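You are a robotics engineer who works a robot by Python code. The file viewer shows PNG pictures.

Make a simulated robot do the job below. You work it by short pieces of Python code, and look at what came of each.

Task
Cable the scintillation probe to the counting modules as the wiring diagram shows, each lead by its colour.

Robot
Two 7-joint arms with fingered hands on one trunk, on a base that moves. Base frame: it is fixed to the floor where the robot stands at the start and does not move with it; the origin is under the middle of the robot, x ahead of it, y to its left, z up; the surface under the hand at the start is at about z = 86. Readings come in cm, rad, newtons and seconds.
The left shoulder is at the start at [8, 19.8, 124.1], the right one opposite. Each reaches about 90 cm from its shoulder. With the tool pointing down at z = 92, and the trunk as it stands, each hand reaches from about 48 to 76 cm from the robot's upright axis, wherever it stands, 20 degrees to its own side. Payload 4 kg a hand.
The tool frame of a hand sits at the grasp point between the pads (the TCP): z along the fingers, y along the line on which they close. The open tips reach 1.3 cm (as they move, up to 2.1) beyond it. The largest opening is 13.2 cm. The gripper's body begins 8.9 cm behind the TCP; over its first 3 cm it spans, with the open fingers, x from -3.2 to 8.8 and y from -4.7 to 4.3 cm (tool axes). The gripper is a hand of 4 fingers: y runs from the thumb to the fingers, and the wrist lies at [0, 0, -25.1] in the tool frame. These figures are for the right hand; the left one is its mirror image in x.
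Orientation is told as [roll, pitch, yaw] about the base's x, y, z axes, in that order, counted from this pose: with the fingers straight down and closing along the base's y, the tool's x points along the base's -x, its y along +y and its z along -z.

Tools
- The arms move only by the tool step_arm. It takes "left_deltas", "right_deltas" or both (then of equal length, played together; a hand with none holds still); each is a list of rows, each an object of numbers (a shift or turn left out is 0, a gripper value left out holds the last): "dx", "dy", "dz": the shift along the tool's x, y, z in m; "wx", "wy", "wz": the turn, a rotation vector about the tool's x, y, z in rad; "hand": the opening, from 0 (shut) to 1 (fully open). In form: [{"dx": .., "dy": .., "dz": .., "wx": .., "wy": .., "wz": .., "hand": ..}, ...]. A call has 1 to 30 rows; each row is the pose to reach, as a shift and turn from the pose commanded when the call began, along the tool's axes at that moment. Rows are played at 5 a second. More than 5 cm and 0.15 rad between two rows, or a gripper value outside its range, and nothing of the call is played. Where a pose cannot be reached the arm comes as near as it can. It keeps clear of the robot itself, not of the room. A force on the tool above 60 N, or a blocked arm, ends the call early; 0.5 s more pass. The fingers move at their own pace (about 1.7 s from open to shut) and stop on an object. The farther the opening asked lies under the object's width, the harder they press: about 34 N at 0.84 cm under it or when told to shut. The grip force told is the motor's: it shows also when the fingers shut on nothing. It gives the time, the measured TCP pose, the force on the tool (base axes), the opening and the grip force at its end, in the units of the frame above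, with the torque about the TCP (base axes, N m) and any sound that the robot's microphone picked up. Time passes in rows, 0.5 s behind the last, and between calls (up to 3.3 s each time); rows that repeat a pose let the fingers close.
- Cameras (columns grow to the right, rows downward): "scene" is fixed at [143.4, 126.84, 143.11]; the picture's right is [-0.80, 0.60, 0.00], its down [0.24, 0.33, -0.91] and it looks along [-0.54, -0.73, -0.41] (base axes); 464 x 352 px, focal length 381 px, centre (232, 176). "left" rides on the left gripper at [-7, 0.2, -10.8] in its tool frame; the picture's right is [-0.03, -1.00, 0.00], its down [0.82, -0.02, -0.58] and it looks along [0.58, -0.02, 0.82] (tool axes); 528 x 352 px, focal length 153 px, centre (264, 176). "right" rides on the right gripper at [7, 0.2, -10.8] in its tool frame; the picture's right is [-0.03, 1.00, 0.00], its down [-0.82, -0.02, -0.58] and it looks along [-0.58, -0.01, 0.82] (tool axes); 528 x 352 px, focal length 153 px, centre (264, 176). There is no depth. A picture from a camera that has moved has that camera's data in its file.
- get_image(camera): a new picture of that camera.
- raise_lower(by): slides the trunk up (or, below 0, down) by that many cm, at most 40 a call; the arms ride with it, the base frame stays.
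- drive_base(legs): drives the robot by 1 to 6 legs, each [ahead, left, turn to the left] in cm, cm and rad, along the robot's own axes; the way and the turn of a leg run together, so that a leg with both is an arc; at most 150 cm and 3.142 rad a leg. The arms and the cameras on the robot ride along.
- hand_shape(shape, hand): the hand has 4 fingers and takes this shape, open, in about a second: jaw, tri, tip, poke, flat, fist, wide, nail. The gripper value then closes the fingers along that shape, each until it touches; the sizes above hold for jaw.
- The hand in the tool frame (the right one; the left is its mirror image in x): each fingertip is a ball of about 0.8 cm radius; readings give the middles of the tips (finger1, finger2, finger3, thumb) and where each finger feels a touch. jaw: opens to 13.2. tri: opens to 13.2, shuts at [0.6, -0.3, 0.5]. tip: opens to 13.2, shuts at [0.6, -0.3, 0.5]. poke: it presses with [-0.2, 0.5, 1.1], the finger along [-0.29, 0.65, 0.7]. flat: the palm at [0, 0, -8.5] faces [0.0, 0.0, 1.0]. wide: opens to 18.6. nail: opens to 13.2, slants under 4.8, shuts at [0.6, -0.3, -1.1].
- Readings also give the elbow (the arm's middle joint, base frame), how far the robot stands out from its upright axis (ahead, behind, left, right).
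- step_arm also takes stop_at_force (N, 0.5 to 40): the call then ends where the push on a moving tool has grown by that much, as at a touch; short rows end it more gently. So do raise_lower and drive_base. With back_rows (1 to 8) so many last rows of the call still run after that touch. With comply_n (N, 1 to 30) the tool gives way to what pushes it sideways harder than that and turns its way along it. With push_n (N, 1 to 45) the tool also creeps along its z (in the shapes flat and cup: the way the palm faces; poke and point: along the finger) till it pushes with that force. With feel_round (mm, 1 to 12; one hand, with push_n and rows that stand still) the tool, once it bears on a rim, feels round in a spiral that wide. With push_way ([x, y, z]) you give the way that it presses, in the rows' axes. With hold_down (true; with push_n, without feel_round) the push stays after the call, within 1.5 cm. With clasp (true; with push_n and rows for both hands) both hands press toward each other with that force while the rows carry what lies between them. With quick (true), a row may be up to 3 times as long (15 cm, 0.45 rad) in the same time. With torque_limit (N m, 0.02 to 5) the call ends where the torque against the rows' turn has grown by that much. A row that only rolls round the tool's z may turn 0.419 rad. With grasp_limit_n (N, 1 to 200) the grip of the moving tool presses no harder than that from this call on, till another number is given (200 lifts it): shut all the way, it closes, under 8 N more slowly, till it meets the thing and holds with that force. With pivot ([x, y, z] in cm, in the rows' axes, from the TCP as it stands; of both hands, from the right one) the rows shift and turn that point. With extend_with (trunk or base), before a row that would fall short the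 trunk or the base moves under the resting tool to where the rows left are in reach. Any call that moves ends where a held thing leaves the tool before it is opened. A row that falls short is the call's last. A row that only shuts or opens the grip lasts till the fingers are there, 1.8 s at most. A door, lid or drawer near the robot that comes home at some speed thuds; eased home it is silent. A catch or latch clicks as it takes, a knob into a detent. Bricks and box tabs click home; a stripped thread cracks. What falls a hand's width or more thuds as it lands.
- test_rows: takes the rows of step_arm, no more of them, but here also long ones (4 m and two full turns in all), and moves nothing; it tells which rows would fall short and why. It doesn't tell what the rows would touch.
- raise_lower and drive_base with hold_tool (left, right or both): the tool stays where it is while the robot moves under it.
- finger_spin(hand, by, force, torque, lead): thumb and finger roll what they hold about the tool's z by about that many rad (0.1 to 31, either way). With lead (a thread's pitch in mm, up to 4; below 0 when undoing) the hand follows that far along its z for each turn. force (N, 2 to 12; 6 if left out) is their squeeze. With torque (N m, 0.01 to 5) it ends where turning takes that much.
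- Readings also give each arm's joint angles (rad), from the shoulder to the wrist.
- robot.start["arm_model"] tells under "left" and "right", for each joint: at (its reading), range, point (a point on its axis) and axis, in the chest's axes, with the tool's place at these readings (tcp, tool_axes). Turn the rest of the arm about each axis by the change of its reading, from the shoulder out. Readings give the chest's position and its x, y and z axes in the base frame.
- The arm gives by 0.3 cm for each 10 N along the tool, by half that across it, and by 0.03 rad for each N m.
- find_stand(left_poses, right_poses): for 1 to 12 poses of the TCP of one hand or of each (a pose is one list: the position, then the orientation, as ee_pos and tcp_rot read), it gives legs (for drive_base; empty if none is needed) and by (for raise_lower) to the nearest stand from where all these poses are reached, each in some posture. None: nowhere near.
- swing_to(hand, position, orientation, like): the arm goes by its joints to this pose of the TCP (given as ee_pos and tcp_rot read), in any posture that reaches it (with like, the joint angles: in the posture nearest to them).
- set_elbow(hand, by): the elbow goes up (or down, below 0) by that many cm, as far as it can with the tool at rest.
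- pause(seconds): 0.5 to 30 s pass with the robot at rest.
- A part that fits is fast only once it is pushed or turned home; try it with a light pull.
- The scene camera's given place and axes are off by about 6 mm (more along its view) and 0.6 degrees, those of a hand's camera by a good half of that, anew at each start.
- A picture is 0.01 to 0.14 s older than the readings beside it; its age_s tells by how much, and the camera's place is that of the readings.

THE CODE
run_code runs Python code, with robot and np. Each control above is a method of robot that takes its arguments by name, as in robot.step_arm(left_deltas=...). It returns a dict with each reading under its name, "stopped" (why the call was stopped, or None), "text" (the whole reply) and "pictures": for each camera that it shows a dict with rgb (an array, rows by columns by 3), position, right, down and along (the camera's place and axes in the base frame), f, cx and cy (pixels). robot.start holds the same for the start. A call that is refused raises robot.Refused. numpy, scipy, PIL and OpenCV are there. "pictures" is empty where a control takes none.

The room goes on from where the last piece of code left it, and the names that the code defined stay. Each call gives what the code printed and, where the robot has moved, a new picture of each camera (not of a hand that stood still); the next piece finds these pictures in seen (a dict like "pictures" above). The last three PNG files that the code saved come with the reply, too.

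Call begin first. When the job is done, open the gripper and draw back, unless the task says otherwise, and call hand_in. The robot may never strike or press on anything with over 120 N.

Request:
begin()

```text
The code runs in /workdir/runs/start0.
time: 0.0
left_ee_pos: [35.34, 75.32, 98.45]
left_tcp_rot: [-0.001, 0.0, 0.0]
left_contact_force: [0.0, -0.1, 0.4]
left_wrist_torque: [-0.04, 0.01, 0.0]
left_finger_gap: 13.19
left_grasp_force: 0.0
left_shape: jaw
left_fingertips: [[-1.75, 7.43, 0.46], [1.77, 7.37, 0.57], [1.77, -7.42, 0.49], [-1.82, -7.39, 0.44]]
left_joint angles: [1.117, 1.216, -0.105, 0.899, 2.002, 2.691, 2.456]
left_elbow: [22.4, 49.03, 114.15]
right_ee_pos: [63.03, -3.63, 98.63]
right_tcp_rot: [-0.002, 0.001, 0.0]
right_contact_force: [-0.6, 0.8, -0.5]
right_wrist_torque: [-0.01, -0.02, 0.01]
right_finger_gap: 13.22
right_grasp_force: 0.1
right_shape: jaw
right_fingertips: [[1.92, 7.47, 0.52], [-1.78, 7.42, 0.47], [-1.74, -7.37, 0.46], [1.8, -7.38, 0.53]]
right_joint angles: [-0.281, 0.731, 0.688, 0.644, 1.841, 2.866, 0.552]
right_elbow: [35.01, -12.08, 112.75]
trunk travel left (down, up): [-65.1, 18.9]
robot x, y, heading: [0.07, -0.22, 0.0]
stands out: [69.1, 27.5, 83.7, 27.9]
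chest position: [0.4, 0.33, 124.1]
chest axes: [[1.0, 0.0, -0.0028], [0.0, 1.0, -0.0024], [0.0028, 0.0024, 1.0]]
at 0 s; pictures: scene, right, left
```

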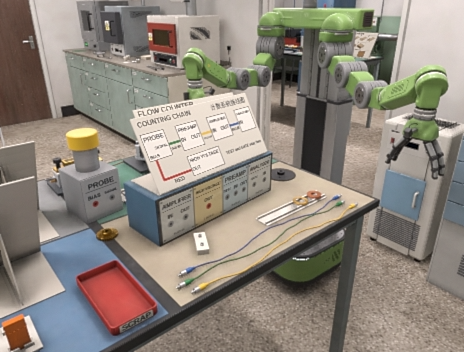

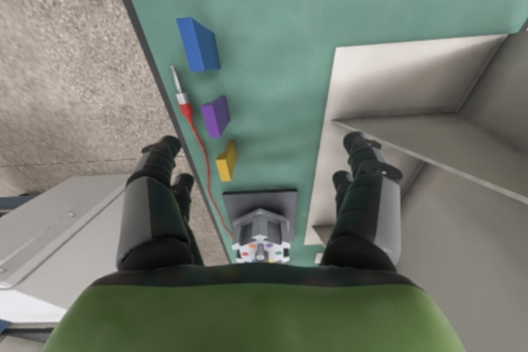

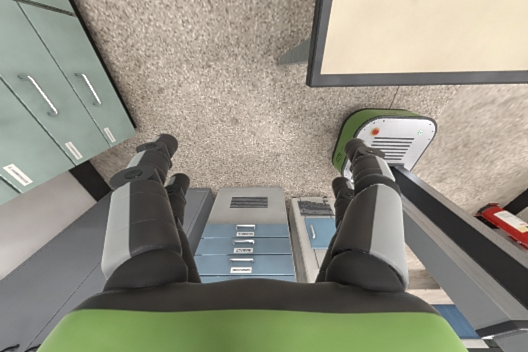

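```python
from PIL import Image
import cv2, json
print(robot.start.keys())
P=robot.start['pictures']
for k,v in P.items():
    print(k,{a:(b if a!='rgb' else b.shape) for a,b in v.items()})
def up(img,name,box=None,s=3):
    im=Image.fromarray(img)
    if box: im=im.crop(box)
    im=im.resize((int(im.width*s),int(im.height*s)),Image.LANCZOS)
    im.save(name)
up(P['scene']['rgb'],'a.png',None,3)
up(P['scene']['rgb'],'b.png',(110,80,300,260),7)
print(robot.start['arm_model'])
print(robot.start['text'])
```

```text
dict_keys(['stopped', 'text', 'time', 'left_ee_pos', 'left_tcp_rot', 'left_contact_force', 'left_wrist_torque', 'left_finger_gap', 'left_grasp_force', 'left_shape', 'left_fingertips', 'left_joint angles', 'left_elbow', 'right_ee_pos', 'right_tcp_rot', 'right_contact_force', 'right_wrist_torque', 'right_finger_gap', 'right_grasp_force', 'right_shape', 'right_fingertips', 'right_joint angles', 'right_elbow', 'trunk travel left (down, up)', 'robot x, y, heading', 'stands out', 'chest position', 'chest axes', 'pictures', 'arm_model'])
scene {'position': array([143.4 , 126.84, 143.11]), 'right': array([-0.8026,  0.5965,  0.    ]), 'down': array([ 0.2433,  0.3274, -0.913 ]), 'along': array([-0.5446, -0.7328, -0.4079]), 'f': 380.7, 'cx': 232.0, 'cy': 176.0, 'age_s': 0.038, 'rgb': (352, 464, 3)}
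right {'position': array([ 56.27,  -3.51, 109.54]), 'right': array([ 2.480e-02,  9.997e-01, -9.000e-04]), 'down': array([ 0.8162, -0.0198,  0.5775]), 'along': array([ 0.5773, -0.0151, -0.8164]), 'f': 152.9, 'cx': 264.0, 'cy': 176.0, 'age_s': 0.03, 'rgb': (352, 528, 3)}
left {'position': array([ 42.35,  75.45, 109.19]), 'right': array([ 2.430e-02, -9.997e-01, -4.000e-04]), 'down': array([-0.8158, -0.02  ,  0.578 ]), 'along': array([-0.5778, -0.0138, -0.8161]), 'f': 152.9, 'cx': 264.0, 'cy': 176.0, 'age_s': 0.05, 'rgb': (352, 528, 3)}
{'left': {'at': [1.11649, 1.21702, -0.10437, 0.89919, 2.00224, 2.69077, 2.45603], 'range': [[-1.8675, 1.8675], [-1.15192, 2.16421], [-0.45379, 1.65806], [0.03491, 2.56563], [-2.86234, 2.86234], [-2.86234, 2.86234], [-3.00197, 3.00197]], 'point': [[7.62, 19.43, 10.09], [7.65, 19.46, 0.08], [14.58, 33.63, -5.68], [21.9, 48.6, -9.82], [26.45, 57.92, -8.88], [34.66, 74.75, 0.05], [34.7, 74.78, -6.95]], 'axis': [[-0.0028, -0.0024, 1.0], [0.8985, -0.4389, 0.0015], [0.8985, -0.4389, 0.0015], [0.8985, -0.4389, 0.0015], [-0.3957, -0.8115, -0.43], [-0.6727, -0.5504, 0.4945], [-0.0052, -0.0039, 1.0]], 'slides': [False, False, False, False, False, False, False], 'tcp': [34.79, 74.85, -25.09], 'tool_axes': [[-1.0, -0.0003, -0.0052], [-0.0003, 1.0, 0.0039], [0.0052, 0.0039, -1.0]]}, 'right': {'at': [-0.28117, 0.73199, 0.68836, 0.6435, 1.84185, 2.86635, 0.55187], 'range': [[-1.8675, 1.8675], [-1.15192, 2.16421], [-0.45379, 1.65806], [0.03491, 2.56563], [-2.86234, 2.86234], [-2.86234, 2.86234], [-3.00197, 3.00197]], 'point': [[7.62, -20.07, 9.99], [7.65, -20.05, -0.01], [18.47, -16.9, -12.47], [34.94, -12.15, -11.36], [44.83, -9.29, -9.88], [62.36, -4.24, 0.0], [62.4, -4.21, -7.0]], 'axis': [[0.0028, 0.0024, -1.0], [0.2776, -0.9607, -0.0015], [0.2776, -0.9607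, -0.0015], [0.2776, -0.9607, -0.0015], [0.8449, 0.2434, 0.4764], [0.7397, 0.4559, -0.4949], [0.0047, 0.0039, -1.0]], 'slides': [False, False, False, False, False, False, False], 'tcp': [62.48, -4.14, -25.13], 'tool_axes': [[-1.0, 0.0, -0.0047], [0.0, 1.0, 0.0039], [0.0047, 0.0039, -1.0]]}}
time: 0.0
left_ee_pos: [35.34, 75.32, 98.45]
left_tcp_rot: [-0.001, 0.0, 0.0]
left_contact_force: [0.0, -0.1, 0.4]
left_wrist_torque: [-0.04, 0.01, 0.0]
left_finger_gap: 13.19
left_grasp_force: 0.0
left_shape: jaw
left_fingertips: [[-1.75, 7.43, 0.46], [1.77, 7.37, 0.57], [1.77, -7.42, 0.49], [-1.82, -7.39, 0.44]]
left_joint angles: [1.117, 1.216, -0.105, 0.899, 2.002, 2.691, 2.456]
left_elbow: [22.4, 49.03, 114.15]
right_ee_pos: [63.03, -3.63, 98.63]
right_tcp_rot: [-0.002, 0.001, 0.0]
right_contact_force: [-0.6, 0.8, -0.5]
right_wrist_torque: [-0.01, -0.02, 0.01]
right_finger_gap: 13.22
right_grasp_force: 0.1
right_shape: jaw
right_fingertips: [[1.92, 7.47, 0.52], [-1.78, 7.42, 0.47], [-1.74, -7.37, 0.46], [1.8, -7.38, 0.53]]
right_joint angles: [-0.281, 0.731, 0.688, 0.644, 1.841, 2.866, 0.552]
right_elbow: [35.01, -12.08, 112.75]
trunk travel left (down, up): [-65.1, 18.9]
robot x, y, heading: [0.07, -0.22, 0.0]
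stands out: [69.1, 27.5, 83.7, 27.9]
chest position: [0.4, 0.33, 124.1]
chest axes: [[1.0, 0.0, -0.0028], [0.0, 1.0, -0.0024], [0.0028, 0.0024, 1.0]]
at 0 s; pictures: a.png, b.png
```

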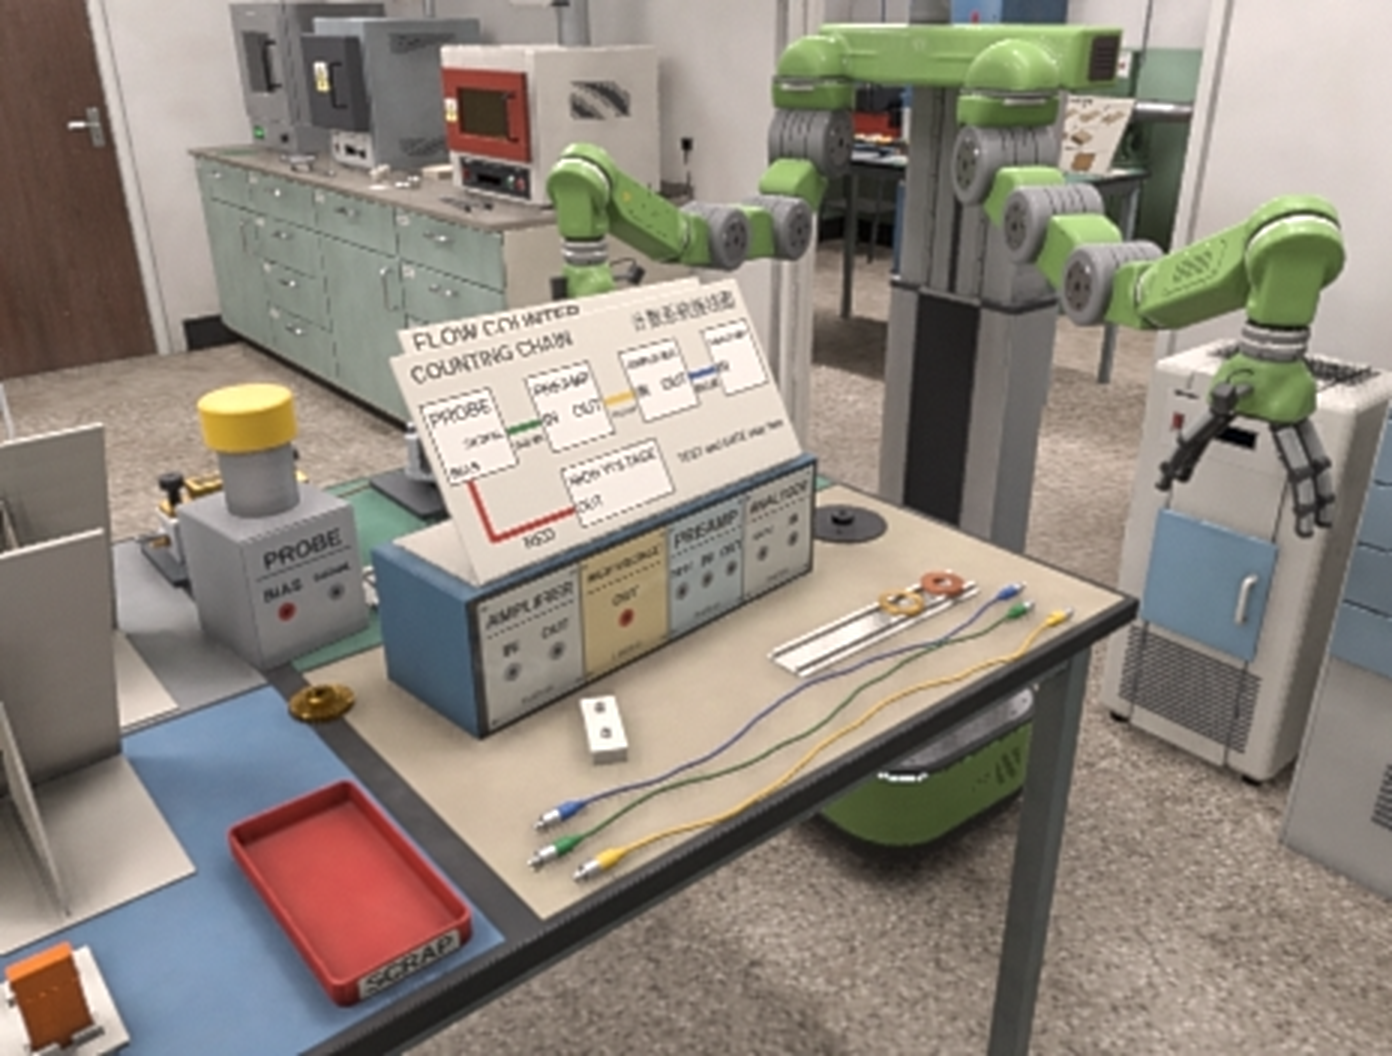

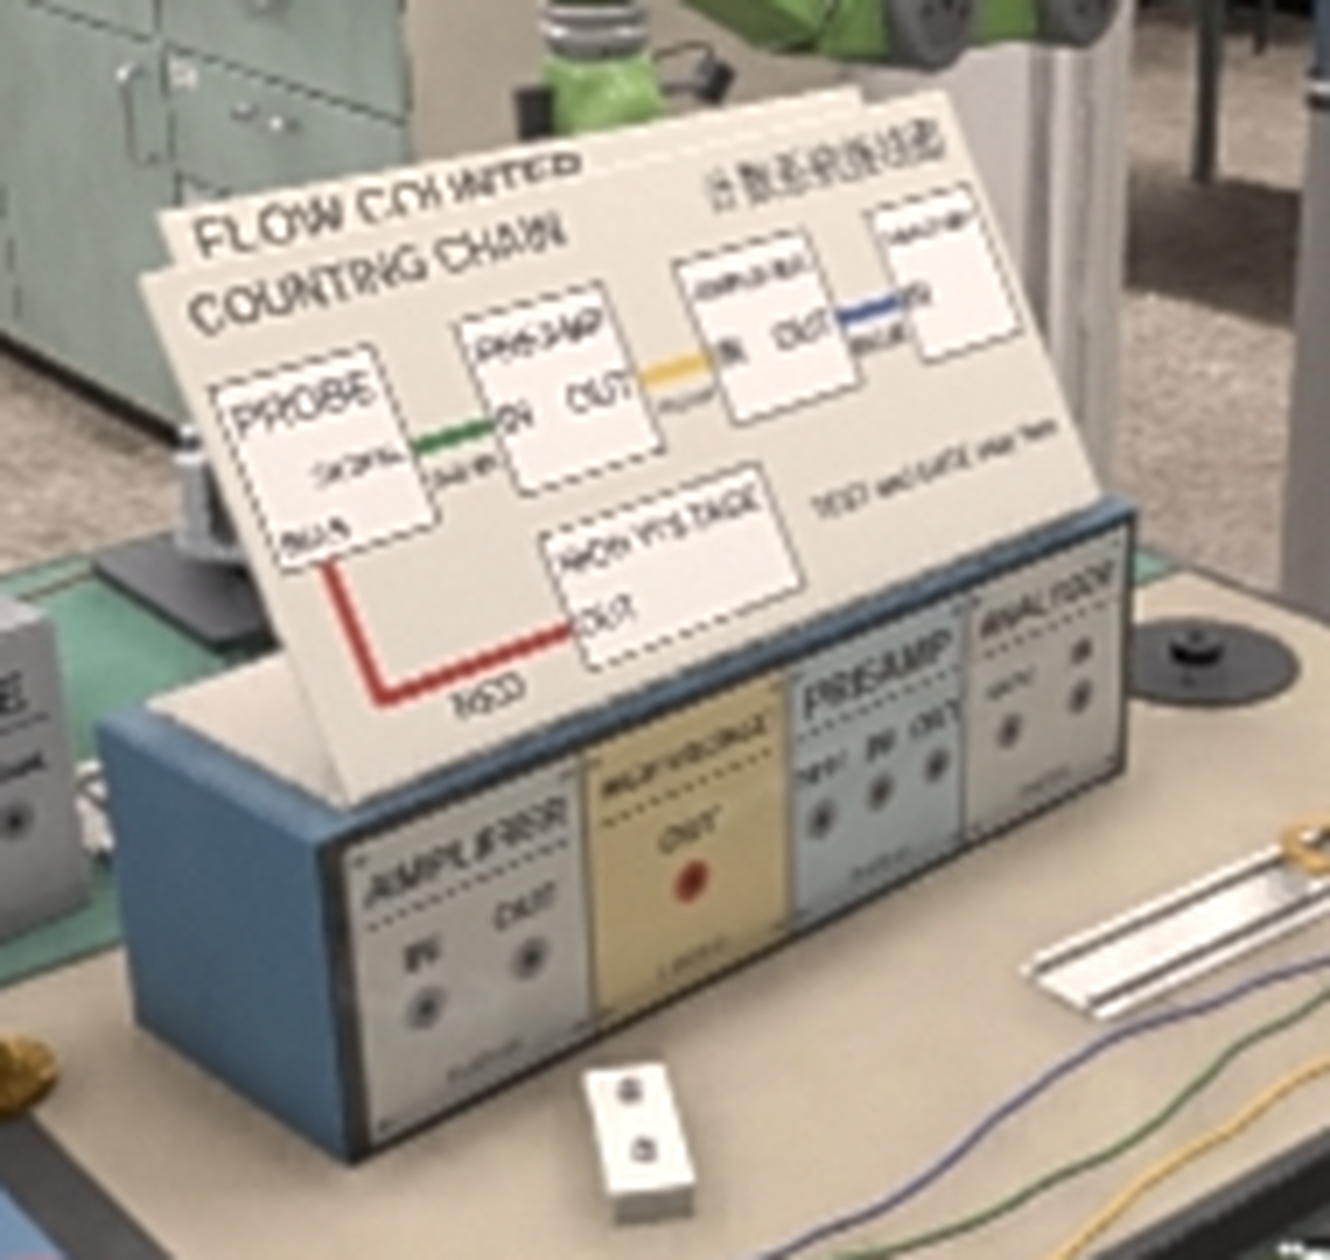

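```python
def ray(c,u,v):
    d=np.array(c['along'])+np.array(c['right'])*(u-c['cx'])/c['f']+np.array(c['down'])*(v-c['cy'])/c['f']
    return np.array(c['position'],float),d/np.linalg.norm(d)
def onz(c,u,v,z=86):
    o,d=ray(c,u,v); return o+d*(z-o[2])/d[2]
def proj(c,p):
    q=np.array(p,float)-np.array(c['position'])
    z=q@c['along']; return np.array([c['cx']+c['f']*(q@c['right'])/z, c['cy']+c['f']*(q@c['down'])/z])
S=P['scene']
pts={'corner':(1135,600),'edge2':(300,1052),'edge_back':(830,482),'crateFL':(483,738),'crateFR':(812,573),'crateBL':(388,680),
'probeFL':(262,672),'probeFR':(368,625),'probeBL':(203,630),'blueL':(560,815),'greenL':(555,851),'yelL':(598,864),'blueR':(1010,592),'greenR':(1020,609),'yelR':(1057,617),
'block':(604,750),'rail1':(783,665),'rail2':(970,588),'disc':(845,523),'gear':(322,703),'tray':(345,790),'tray2':(470,930),'tray3':(340,1003),'matc':(543,918)}
for k,(u,v) in pts.items(): print(k,onz(S,u/3,v/3).round(1))
R=P['right']
for k,(u,v) in {'redplug':(180,95),'redtip':(173,67),'edge':(130,10),'edge2':(225,255),'blueblk':(200,60),'purple':(215,125),'yel':(226,170),'plate':(260,190),'div1':(335,48),'div2':(305,243)}.items(): print(k,onz(R,u,v).round(1))
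L=P['left']
for k,(u,v) in {'corner':(307,85),'e':(527,82),'e2':(316,0)}.items(): print(k,onz(L,u,v).round(1))
up(R['rgb'],'a.png',None,2.5)
up(S['rgb'],'b.png',(40,110,150,240),8)
up(S['rgb'],'c.png',(160,180,380,310),6)
```

```text
corner [40.6 67.6 86. ]
edge2 [132.7  72.3  86. ]
edge_back [43.6 22.8 86. ]
crateFL [108.7  49.1  86. ]
crateFR [64.1 42.  86. ]
crateBL [111.5  35.1  86. ]
probeFL [120.6  26.6  86. ]
probeFR [108.9  23.7  86. ]
probeBL [122.8  14.7  86. ]
blueL [108.6  62.2  86. ]
greenL [111.1  65.6  86. ]
yelL [109.3  68.8  86. ]
blueR [49.9 58.4 86. ]
greenR [52.2 61.5 86. ]
yelR [50.5 65.  86. ]
block [101.2  56.9  86. ]
rail1 [79.8 55.3 86. ]
rail2 [52.7 55.1 86. ]
disc [51.4 34.  86. ]
gear [117.9  35.3  86. ]
tray [121.  49.  86.]
tray2 [119.9  69.2  86. ]
tray3 [129.4  70.1  86. ]
matc [115.3  71.2  86. ]
redplug [ 59.  -15.1  86. ]
redtip [ 55.9 -14.9  86. ]
edge [ 50.9 -17.7  86. ]
edge2 [101.4 -16.3  86. ]
blueblk [ 55.3 -11.4  86. ]
purple [ 63.2 -11.2  86. ]
yel [ 71.4 -10.9  86. ]
plate [76.4 -4.8 86. ]
div1 [54.6  4.9 86. ]
div2 [95.6  6.7 86. ]
corner [40.6 69.8 86. ]
e [41.7 41.4 86. ]
e2 [48.1 70.3 86. ]
at 0 s; pictures: a.png, b.png, c.png
```

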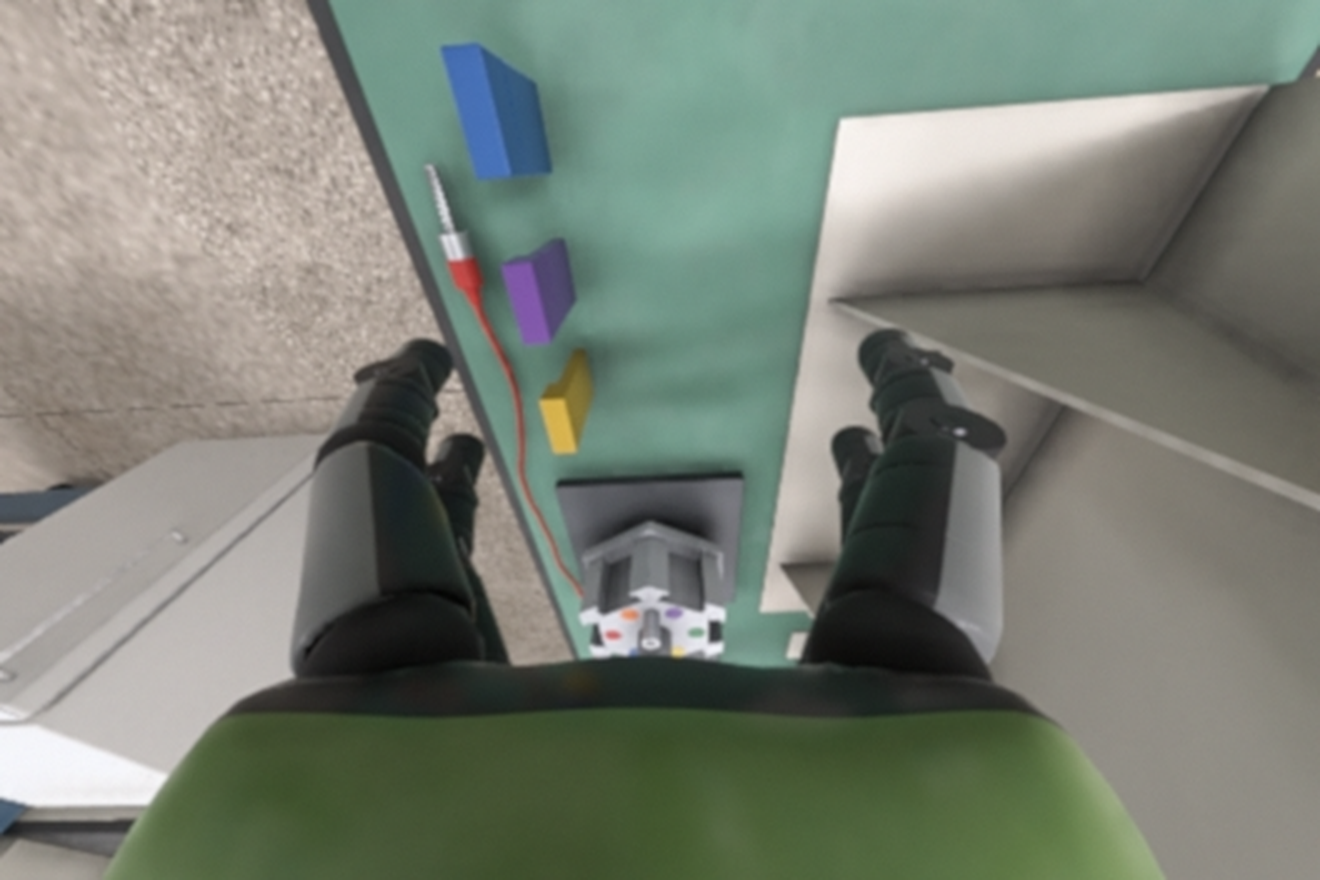

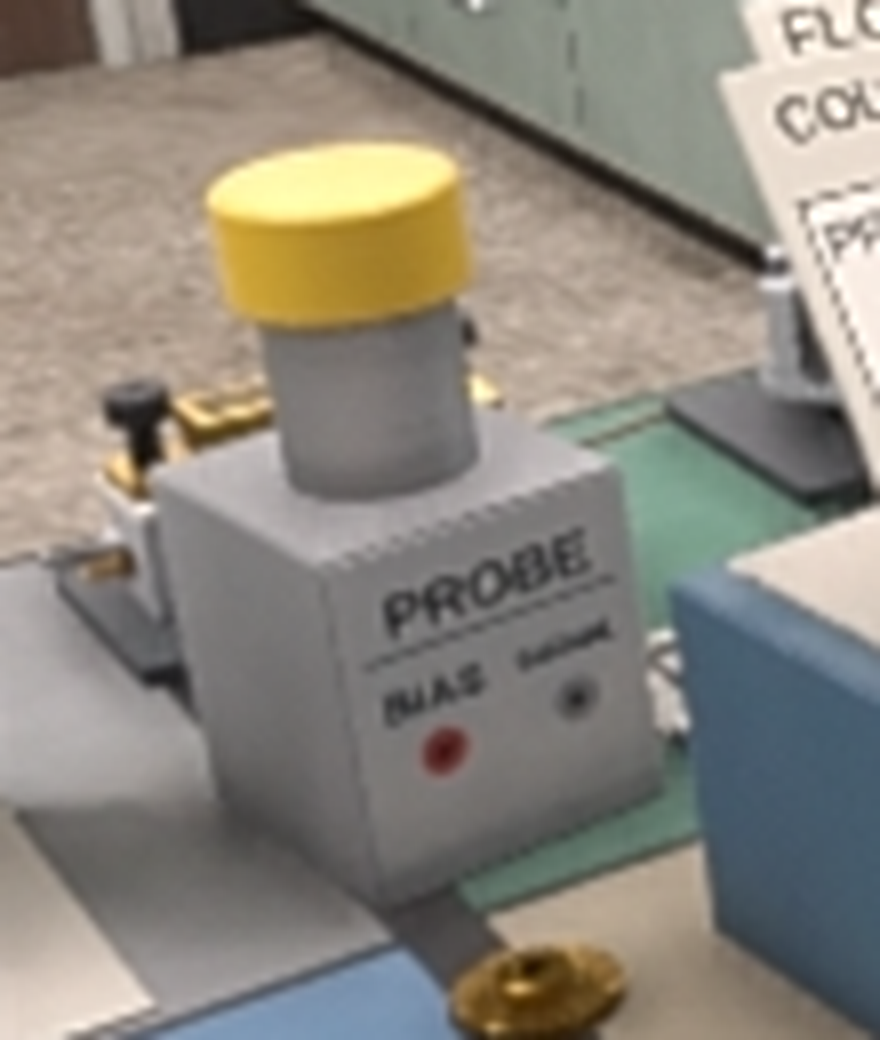

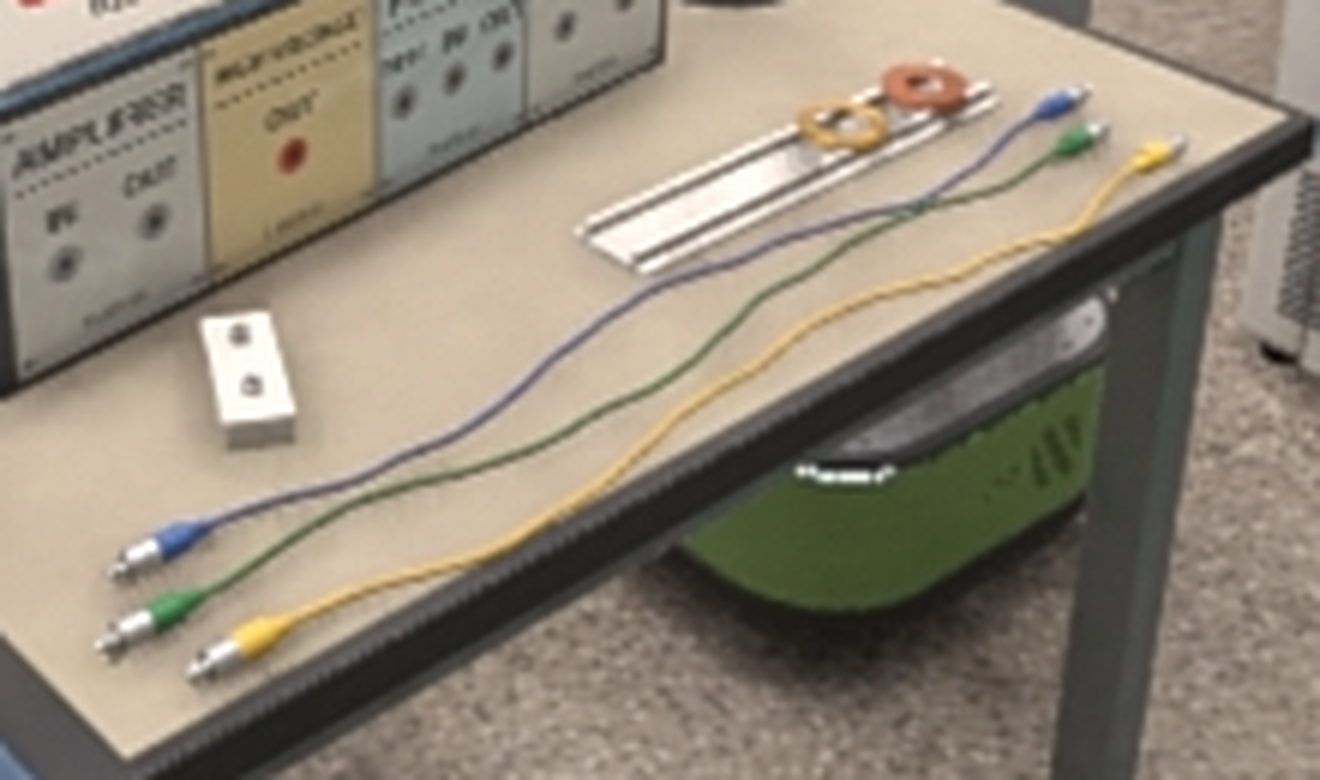

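```python
for k,(u,v) in {'appl_fl':(1110,722),'appl_fr':(1268,790),'cab':(1285,850),'cab2':(1392,905),'base':(900,858),'greencab1':(240,335),'greencab2':(420,430),'leg':(1010,1056)}.items(): print(k,onz(S,u/3,v/3,0).round(1))
for k,(u,v) in {'appl1':(218,187),'appl2':(283,187),'cab1':(210,188),'gc1':(135,130),'gc2':(70,0),'gc3':(110,195),'app':(290,197),'base':(333,170),'base2':(437,125),'leg':(278,60)}.items(): print(k,onz(L,u,v,0).round(1))
for k,(u,v) in {'c1':(75,176),'c2':(130,172)}.items(): print(k,onz(R,u,v,0).round(1))
up(L['rgb'],'a.png',None,2.5)
```

```text
appl_fl [-58.5   9.7   0. ]
appl_fr [-63.1  43.6   0. ]
cab [-48.   55.2   0. ]
cab2 [-49.   74.1   0. ]
base [11.8 13.6  0. ]
greencab1 [  -6.3 -452.3    0. ]
greencab2 [ -17.9 -266.2    0. ]
leg [30.8 54.9  0. ]
appl1 [-48.4 115.7   0. ]
appl2 [-46.9  55.8   0. ]
cab1 [-49.8 123.3  -0. ]
gc1 [  3.4 167.6   0. ]
gc2 [ 66.7 169.7   0. ]
gc3 [-60.9 220.9   0. ]
app [-59.3  47.8   0. ]
base [-27.3  15.   -0. ]
base2 [ 12.3 -47.7   0. ]
leg [46.1 67.6  0. ]
c1 [ 129.7 -171.6    0. ]
c2 [ 126.7 -121.     0. ]
at 0 s; pictures: a.png
```

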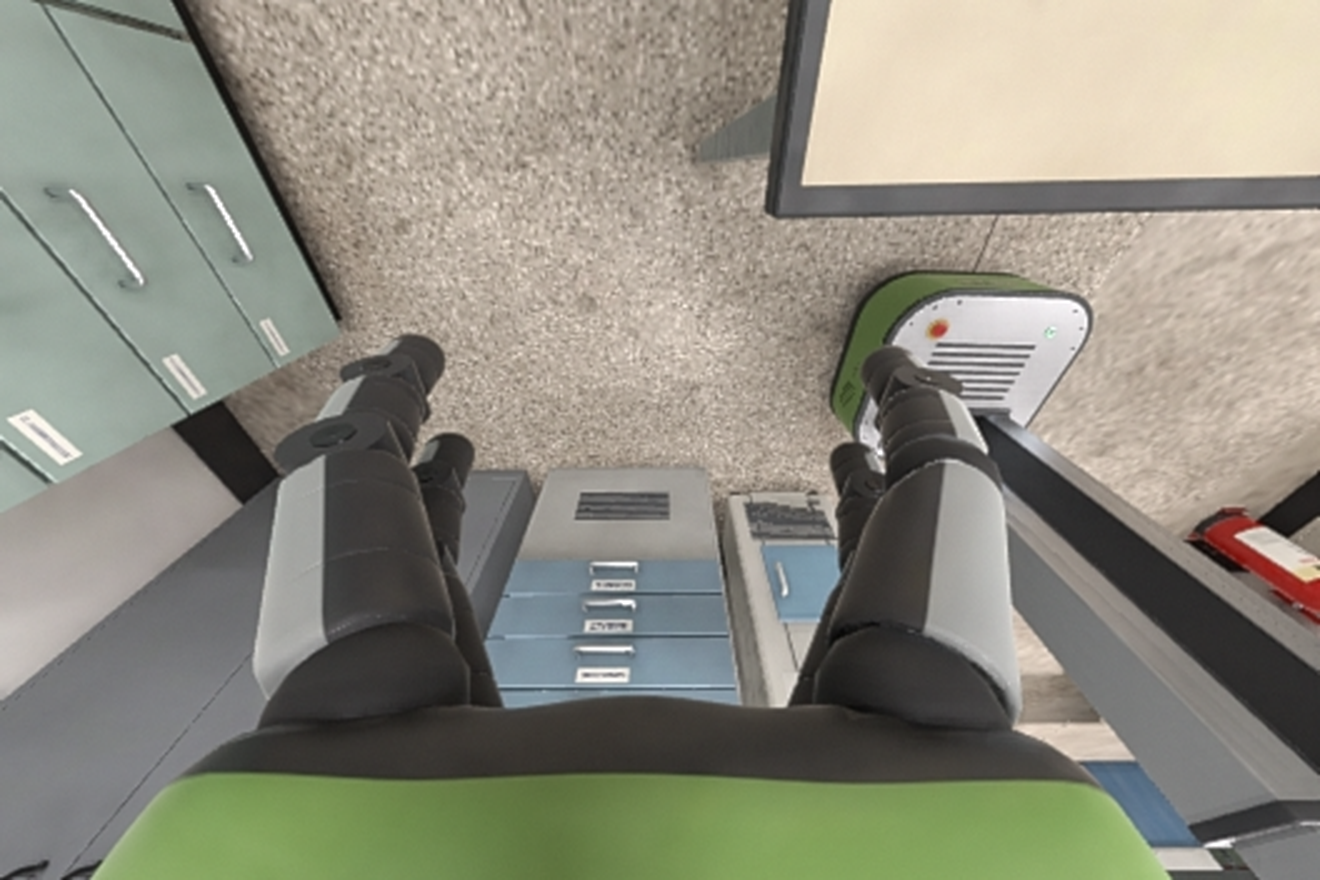

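```python
from scipy.spatial.transform import Rotation as Rot
R0=np.diag([-1.,1,-1])
def rpy2R(r): return Rot.from_euler('xyz',r).as_matrix()@R0
def R2rpy(M): return Rot.from_matrix(M@R0.T).as_euler('xyz')
def Rz(a): return Rot.from_euler('z',a).as_matrix()
def Ry(a): return Rot.from_euler('y',a).as_matrix()
def Rx(a): return Rot.from_euler('x',a).as_matrix()
class G: pass
g=G(); g.last=robot.start; g.log=[]
def upd(r):
    g.last=r; return r
def pose(h,r=None):
    r=r or g.last
    return np.array(r[h+'_ee_pos'],float), rpy2R(r[h+'_tcp_rot'])
def st(h,r=None):
    r=r or g.last
    print(h,'t',r.get('time'),'p',r[h+'_ee_pos'],'rot',r[h+'_tcp_rot'],'F',r[h+'_contact_force'],'T',r[h+'_wrist_torque'],'gap',r[h+'_finger_gap'],'gf',r[h+'_grasp_force'],'stop',r['stopped'])
def mkrows(p0,M0,p1,M1,step=3.0,astep=0.1,hand=None,nmin=1):
    dp=M0.T@(np.array(p1,float)-p0)/100
    w=Rot.from_matrix(M0.T@M1).as_rotvec()
    n=max(nmin,int(np.ceil(np.linalg.norm(dp)*100/step)),int(np.ceil(np.linalg.norm(w)/astep)))
    rows=[]
    for i in range(1,n+1):
        s=i/n
        row=dict(dx=dp[0]*s,dy=dp[1]*s,dz=dp[2]*s,wx=w[0]*s,wy=w[1]*s,wz=w[2]*s)
        row={k:float(v) for k,v in row.items()}
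        if hand is not None: row['hand']=float(hand)
        rows.append(row)
    return rows
def goto(h,p1=None,M1=None,step=3.0,astep=0.1,hand=None,quiet=False,**kw):
    p0,M0=pose(h)
    p1=p0 if p1 is None else np.array(p1,float)
    M1=M0 if M1 is None else M1
    while True:
        p0,M0=pose(h)
        rows=mkrows(p0,M0,p1,M1,step,astep,hand)
        more=len(rows)>30
        r=upd(robot.step_arm(**{h+'_deltas':rows[:30]},**kw))
        if r['stopped'] or not more: break
        if np.linalg.norm(pose(h)[0]-p0)<0.2 and np.linalg.norm(Rot.from_matrix(M0.T@pose(h)[1]).as_rotvec())<0.05: break
    if not quiet:
        st(h); p,M=pose(h)
        print('  err',(p-p1).round(2),round(np.linalg.norm(Rot.from_matrix(M.T@M1).as_rotvec()),3),'q',r[h+'_joint angles'])
    return r
def test(h,p1,M1=None):
    p0,M0=pose(h)
    M1=M0 if M1 is None else M1
    rows=mkrows(p0,M0,p1,M1,8,0.3)
    r=robot.test_rows(**{h+'_deltas':rows}); print(r['text']); return r
def img(cam):
    r=robot.get_image(camera=cam); return r['pictures'][cam]
test('right',[63,-12,118])
r=goto('right',[63,-3.6,106]); r=goto('right',[63,-12,118])
print(r['text'])
```

```text
right hand would fall short: row 2, 3 (row 2: joint 4, 6 at its end (1 is at the shoulder); short by 0.5 cm and 0.0 rad; the last pose is in reach with the trunk moved by 10.0 cm; with extend_with the robot looks for a place from which the rows are in reach)
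right fingertips at the last pose, as now bent (base frame): [[61.0, -4.8, 117.6], [64.6, -4.8, 117.6], [64.6, -19.6, 117.6], [61.0, -19.6, 117.6]]
right t 1.6 p [62.92, -3.58, 106.1] rot [-0.002, 0.0, 0.0] F [0.1, 0.2, 0.1] T [-0.03, 0.01, 0.0] gap 13.22 gf 0.0 stop None
  err [-0.08  0.02  0.1 ] 0.001 q [-0.283, 0.85, 0.934, 0.284, 1.824, 2.883, 0.536]
right t 2.7 p [63.1, -7.53, 111.42] rot [-0.002, 0.001, 0.0] F [-0.1, 0.3, -0.1] T [0.0, 0.0, 0.01] gap 13.22 gf 0.1 stop None
  err [ 0.1   4.47 -6.58] 0.001 q [-0.216, 0.986, 1.044, 0.035, 1.826, 2.883, 0.471]
time: 2.7
left_ee_pos: [35.36, 75.32, 98.45]
left_tcp_rot: [-0.002, 0.002, 0.0]
left_contact_force: [-0.1, 0.0, -1.0]
left_wrist_torque: [0.02, -0.02, 0.03]
left_finger_gap: 13.19
left_grasp_force: 0.0
left_shape: jaw
left_fingertips: [[-1.75, 7.43, 0.46], [1.77, 7.37, 0.57], [1.77, -7.42, 0.49], [-1.82, -7.39, 0.44]]
left_joint angles: [1.117, 1.22, -0.106, 0.895, 2.004, 2.69, 2.457]
left_elbow: [22.31, 48.85, 114.28]
right_ee_pos: [63.1, -7.53, 111.42]
right_tcp_rot: [-0.002, 0.001, 0.0]
right_contact_force: [-0.1, 0.3, -0.1]
right_wrist_torque: [0.0, 0.0, 0.01]
right_finger_gap: 13.22
right_grasp_force: 0.1
right_shape: jaw
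right_fingertips: [[1.92, 7.47, 0.52], [-1.78, 7.42, 0.47], [-1.74, -7.37, 0.46], [1.8, -7.38, 0.53]]
right_joint angles: [-0.216, 0.986, 1.044, 0.035, 1.826, 2.883, 0.471]
right_elbow: [34.8, -13.65, 125.63]
right hand out of reach, approached as far as the arm can: row 3 (row 3: joint 4, 6 at its end (1 is at the shoulder); short by 2.2 cm and 0.0 rad)
right joints allow a turn about the tool's z of: [2.443, -3.491]
trunk travel left (down, up): [-65.1, 18.9]
robot x, y, heading: [0.07, -0.22, 0.0]
stands out: [69.1, 27.5, 83.6, 27.6]
chest position: [0.43, 0.33, 124.1]
chest axes: [[1.0, 0.0, -0.0031], [0.0, 1.0, -0.0023], [0.0031, 0.0023, 1.0]]
at 3 s; pictures: scene, right
```

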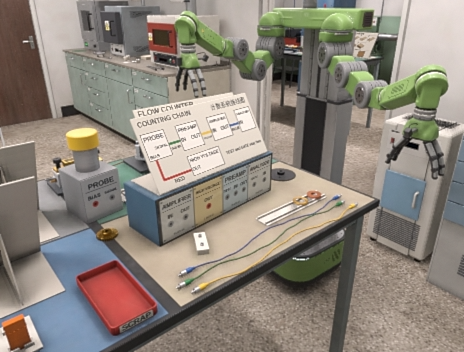

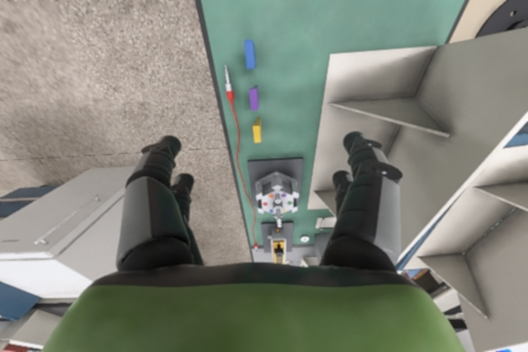

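```python
AM=robot.start['arm_model']
def fk(h,q,pts=False):
    m=AM[h]; Rr=np.eye(3); t=np.zeros(3); out=[]
    for i in range(7):
        a=np.array(m['axis'][i],float); a/=np.linalg.norm(a); p=np.array(m['point'][i],float)
        out.append(Rr@p+t)
        Ri=Rot.from_rotvec(a*(q[i]-m['at'][i])).as_matrix()
        t=t+Rr@(p-Ri@p); Rr=Rr@Ri
    P_=Rr@np.array(m['tcp'])+t; M=Rr@np.array(m['tool_axes']).T
    return (P_,M,np.array(out)) if pts else (P_,M)
def chest(r=None):
    r=r or g.last
    return np.array(r['chest position']),np.array(r['chest axes']).T
c,C=chest()
p,M=fk('right',g.last['right_joint angles']); print(c+C@p, R2rpy(C@M))
from scipy.optimize import least_squares
def ik(h,p,M,q0,c=None,C=None,margin=0.02):
    if c is None: c,C=chest()
    pl=C.T@(np.array(p)-c); Ml=C.T@M
    rg=np.array(AM[h]['range']); lo=rg[:,0]+margin; hi=rg[:,1]-margin
    q0=np.clip(q0,lo+1e-3,hi-1e-3)
    def f(q):
        a,B=fk(h,q); return np.r_[a-pl,30*Rot.from_matrix(B.T@Ml).as_rotvec(),0.02*(q-q0)]
    s=least_squares(f,q0,bounds=(lo,hi),max_nfev=60)
    return s.x,np.linalg.norm(s.fun[:6])
r=upd(robot.raise_lower(by=12)); st('right')
r=goto('right',[72,-13,122],Ry(-0.45)@R0)
```

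```text
[ 62.78584226  -7.68224938 111.66788269] [ 0.00087859  0.00082408 -0.00012456]
right t 4.7 p [63.18, -7.38, 123.47] rot [0.005, -0.001, 0.0] F [-0.5, -0.3, -0.5] T [0.03, 0.04, -0.01] gap 13.22 gf 0.0 stop None
right t 6.1 p [71.75, -13.16, 122.15] rot [-0.001, -0.451, 0.002] F [-0.6, 0.1, -0.2] T [0.01, 0.0, 0.02] gap 13.22 gf 0.1 stop None
  err [-0.25 -0.16  0.15] 0.002 q [-0.119, 0.707, 0.948, 0.628, 2.241, 2.313, 0.813]
at 6 s; pictures: scene, right, left
```

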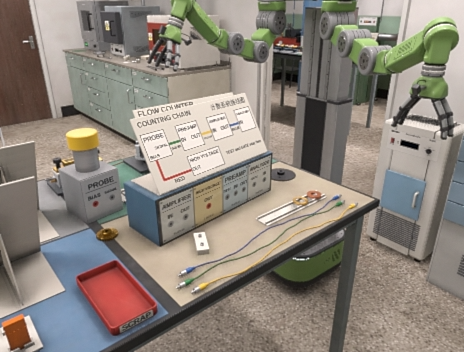

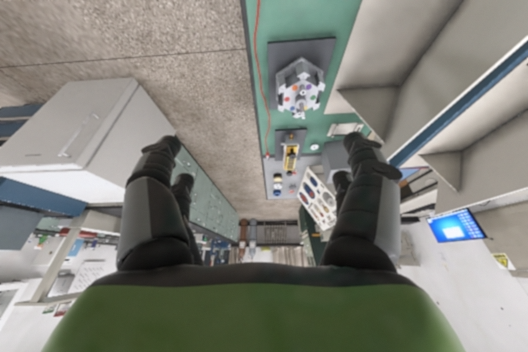

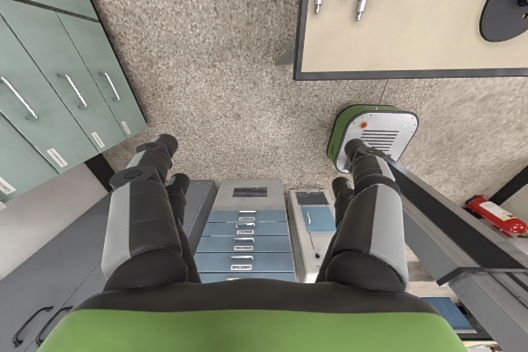

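```python
c1=seen['right']
up(np.rot90(c1['rgb'],2).copy(),'a.png',(140,100,320,352),5)
for u,v in [(258,0),(253,45),(262,85),(269,120),(266,150),(268,157),(268,42),(335,38),(268,110),(248,30),(262,150)]: print((u,v),onz(c1,u,v).round(1))
```

```text
(258, 0) [ 70.2 -13.8  86. ]
(253, 45) [ 77.1 -15.4  86. ]
(262, 85) [ 86.2 -13.6  86. ]
(269, 120) [ 98.5 -11.5  86. ]
(266, 150) [115.1 -12.7  86. ]
(268, 157) [120.5 -11.8  86. ]
(268, 42) [ 76.6 -11.9  86. ]
(335, 38) [76.3  2.9 86. ]
(268, 110) [ 94.4 -11.9  86. ]
(248, 30) [ 74.5 -16.2  86. ]
(262, 150) [115.1 -14.5  86. ]
at 6 s; pictures: a.png
```

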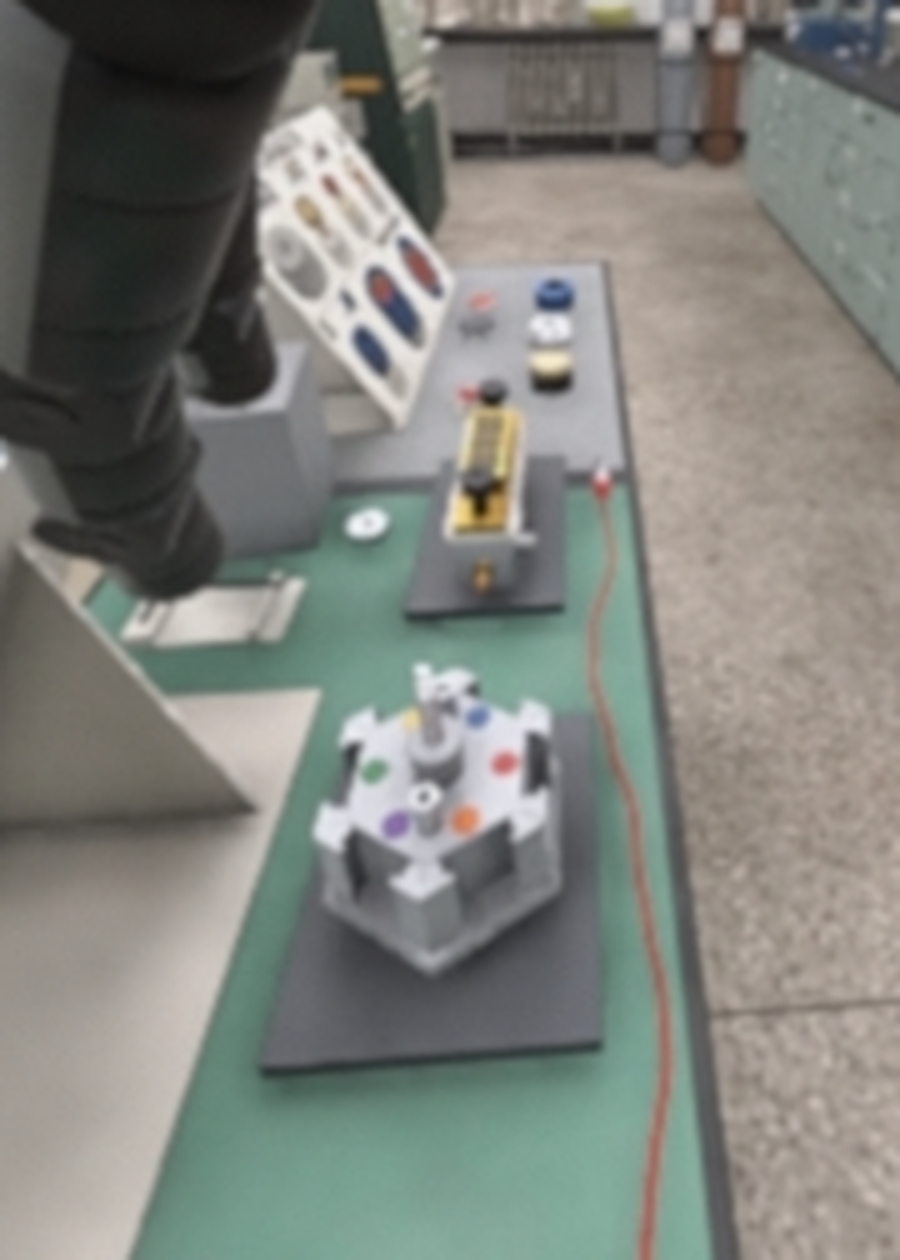

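```python
r=upd(robot.raise_lower(by=6)); print(r['chest position'])
ML=Ry(-0.7)@Rz(np.pi)@R0
MR=Ry(-0.7)@R0
for x in (50,55,60):
  for z in (126,132):
    q,e=ik('right',[x,-20,z],MR,g.last['right_joint angles']); 
    q2,e2=ik('left',[x,20,z],ML,np.array(g.last['right_joint angles'])); 
    print(x,z,q.round(2),round(e,2),q2.round(2),round(e2,2))
q2,e2=ik('left',[55,20,130],ML,np.array(g.last['left_joint angles'])); print(q2.round(2),e2)
q2,e2=ik('left',[55,20,130],Ry(-0.7)@R0,np.array(g.last['left_joint angles'])); print(q2.round(2),e2)
```

```text
[0.37, 0.34, 141.66]
50 126 [ 0.01 -0.43  1.38  1.72  2.08  2.6   0.5 ] 0.0 [ 0.01 -0.43  1.38  1.72  2.08  2.6   0.5 ] 0.0
50 132 [ 0.01 -0.38  1.64  1.49  1.88  2.83  0.3 ] 0.0 [ 0.01 -0.38  1.64  1.49  1.88  2.83  0.3 ] 0.0
55 126 [ 0.01 -0.22  1.28  1.57  2.15  2.51  0.57] 0.0 [ 0.01 -0.22  1.28  1.57  2.15  2.51  0.58] 0.0
55 132 [ 0.01 -0.2   1.58  1.3   2.08  2.61  0.5 ] 0.0 [ 0.01 -0.2   1.58  1.3   2.08  2.61  0.5 ] 0.0
60 126 [ 0.01 -0.04  1.21  1.4   2.25  2.38  0.67] 0.0 [ 0.01 -0.04  1.2   1.4   2.25  2.38  0.67] 0.0
60 132 [0.01 0.04 1.4  1.19 2.15 2.51 0.57] 0.0 [0.01 0.04 1.39 1.2  2.15 2.52 0.57] 0.0
[ 0.01 -0.14  1.38  1.47  2.    2.7   0.42] 8.62055896175783e-05
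[ 0.12 -0.09  1.33  1.49  1.88  2.84  2.98] 12.278348441909179
at 7 s; pictures: scene, right, left
```

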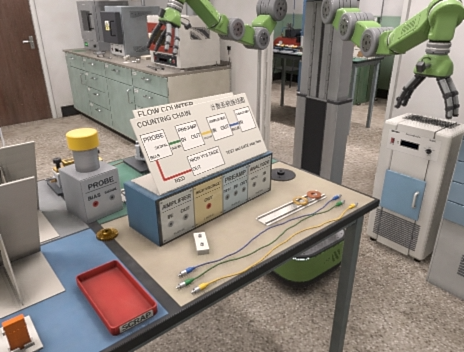

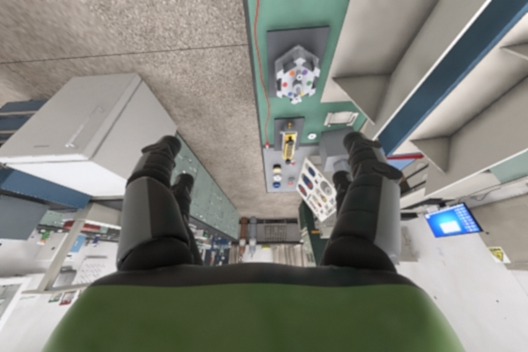

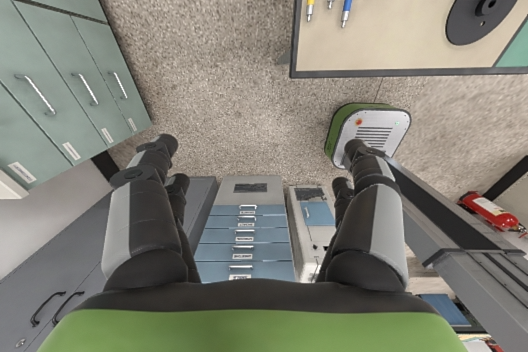

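```python
r=goto('right',[51,-20,131],MR)
r=goto('left',[30,68,124],None)
q,e=ik('left',[51,20,131],ML,np.array(g.last['right_joint angles']));print(q,e)
r=upd(robot.swing_to(hand='left',position=[51,20,131],orientation=[float(a) for a in R2rpy(ML)],like=[float(a) for a in q])); print(r['text'])
```

```text
right t 10.1 p [50.84, -20.01, 131.0] rot [-0.007, -0.704, -0.002] F [0.3, 0.0, 0.7] T [0.01, -0.01, 0.02] gap 13.22 gf 0.1 stop None
  err [-0.16 -0.01  0.  ] 0.009 q [0.012, -0.365, 1.62, 1.482, 1.944, 2.756, 0.367]
left t 12.3 p [29.79, 67.67, 124.09] rot [-0.001, 0.0, 0.0] F [-0.6, -0.2, 0.2] T [0.0, -0.02, 0.03] gap 13.19 gf 0.0 stop None
  err [-0.21 -0.33  0.09] 0.001 q [1.147, 0.66, 1.349, 0.058, 1.827, 2.882, 2.251]
[ 0.01746031 -0.33898792  1.61084239  1.45813406  1.9562921   2.75615975
  0.3655022 ] 1.073350668886509e-06
Traceback (most recent call last):
  File "code8", line 5, in <module>
    r=upd(robot.swing_to(hand='left',position=[51,20,131],orientation=[float(a) for a in R2rpy(ML)],like=[float(a) for a in q])); print(r['text'])
          ~~~~~~~~~~~~~~^^^^^^^^^^^^^^^^^^^^^^^^^^^^^^^^^^^^^^^^^^^^^^^^^^^^^^^^^^^^^^^^^^^^^^^^^^^^^^^^^^^^^^^^^^^^^^^^^^^^^^^
Refused: it found no way there; nothing moved
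at 12 s; pictures: scene, right, left
```

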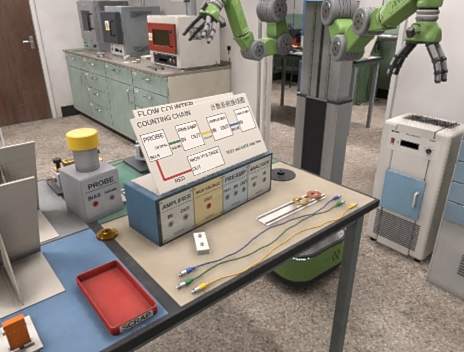

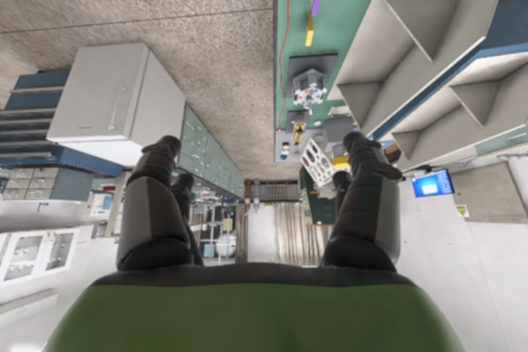

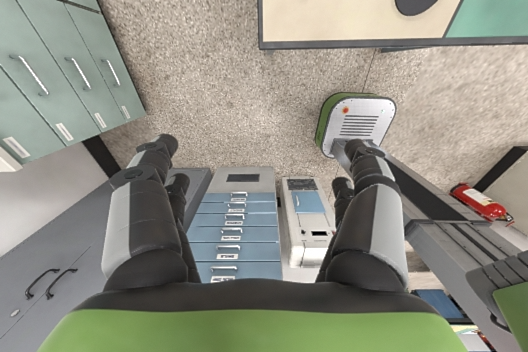

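```python
def row_of(p0,M0,p,M,hand=None):
    dp=M0.T@(np.array(p)-p0)/100; w=Rot.from_matrix(M0.T@M).as_rotvec()
    row=dict(zip(['dx','dy','dz','wx','wy','wz'],[float(a) for a in np.r_[dp,w]]))
    if hand is not None: row['hand']=float(hand)
    return row
def follow(h,path,quiet=False,chunk=20,**kw):
    i=0
    while i<len(path):
        p0,M0=pose(h)
        rows=[row_of(p0,M0,p,M) for p,M in path[i:i+chunk]]
        r=upd(robot.step_arm(**{h+'_deltas':rows},**kw)); i+=chunk
        pe,Me=path[min(i,len(path))-1]
        if r['stopped'] or np.linalg.norm(pose(h)[0]-pe)>1.5:
            print('halt',r['stopped'],[l for l in r['text'].split('\n') if 'reach' in l]); break
    if not quiet: st(h); print('  q',r[h+'_joint angles'])
    return r
def jpath(h,q1,step=3.0,astep=0.1):
    q0=np.array(g.last[h+'_joint angles']); c,C=chest()
    n=2
    while True:
        path=[fk(h,q0+(np.array(q1)-q0)*s) for s in np.linspace(0,1,n+1)]
        d=max(np.linalg.norm(path[i+1][0]-path[i][0]) for i in range(n))
        a=max(np.linalg.norm(Rot.from_matrix(path[i][1].T@path[i+1][1]).as_rotvec()) for i in range(n))
        if d<=step and a<=astep: break
        n+=1
    return [(c+C@p,C@M) for p,M in path[1:]]
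pth=jpath('left',q)
for p,M in pth[::3]: print(p.round(1),M[:,2].round(2))
r=follow('left',pth)
print(r['stands out'])
```

```text
[ 31.1  66.8 124.4] [ 0.01  0.02 -1.  ]
[ 36.   64.3 124.4] [ 0.05  0.07 -1.  ]
[ 40.4  61.1 124.5] [ 0.09  0.12 -0.99]
[ 44.3  57.3 124.7] [ 0.15  0.15 -0.98]
[ 47.6  53.  125.1] [ 0.21  0.17 -0.96]
[ 50.2  48.3 125.6] [ 0.28  0.18 -0.94]
[ 52.1  43.4 126.2] [ 0.35  0.18 -0.92]
[ 53.2  38.2 127. ] [ 0.42  0.17 -0.89]
[ 53.6  33.  127.9] [ 0.49  0.14 -0.86]
[ 53.2  28.  129. ] [ 0.55  0.1  -0.83]
[ 52.1  23.1 130.1] [ 0.61  0.04 -0.79]
left t 20.5 p [51.06, 20.16, 130.87] rot [0.009, 0.699, -3.134] F [-0.6, 0.0, 0.6] T [0.0, -0.02, -0.03] gap 13.19 gf 0.1 stop None
  q [0.019, -0.323, 1.672, 1.41, 1.88, 2.845, 0.291]
[54.0, 27.5, 28.5, 28.5]
at 21 s; pictures: scene, left
```

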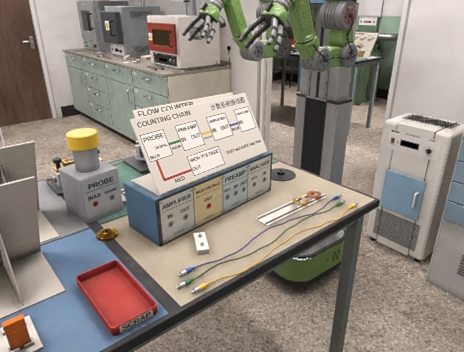

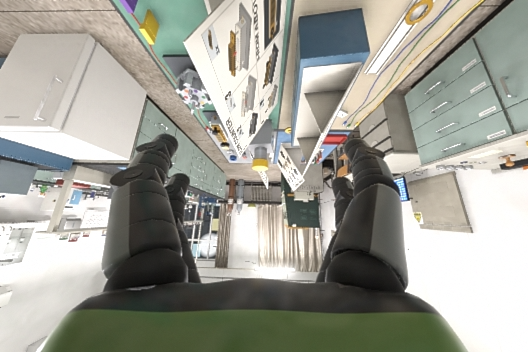

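```python
up(np.rot90(seen['left']['rgb'],2).copy(),'a.png',(60,100,420,352),3.5)
r=upd(robot.drive_base(legs=[[-2,60,0]])); print(r['stopped'],r['robot x, y, heading'])
cA=img('right'); cB=img('left')
up(np.rot90(cA['rgb'],2).copy(),'b.png',(60,100,420,352),3.5)
r=upd(robot.drive_base(legs=[[0,54,0]])); print(r['stopped'],r['robot x, y, heading'])
```

```text
None [-2.17, 60.71, 0.008]
None [-2.09, 114.68, -0.005]
at 28 s; pictures: scene, right, left, a.png, b.png
```

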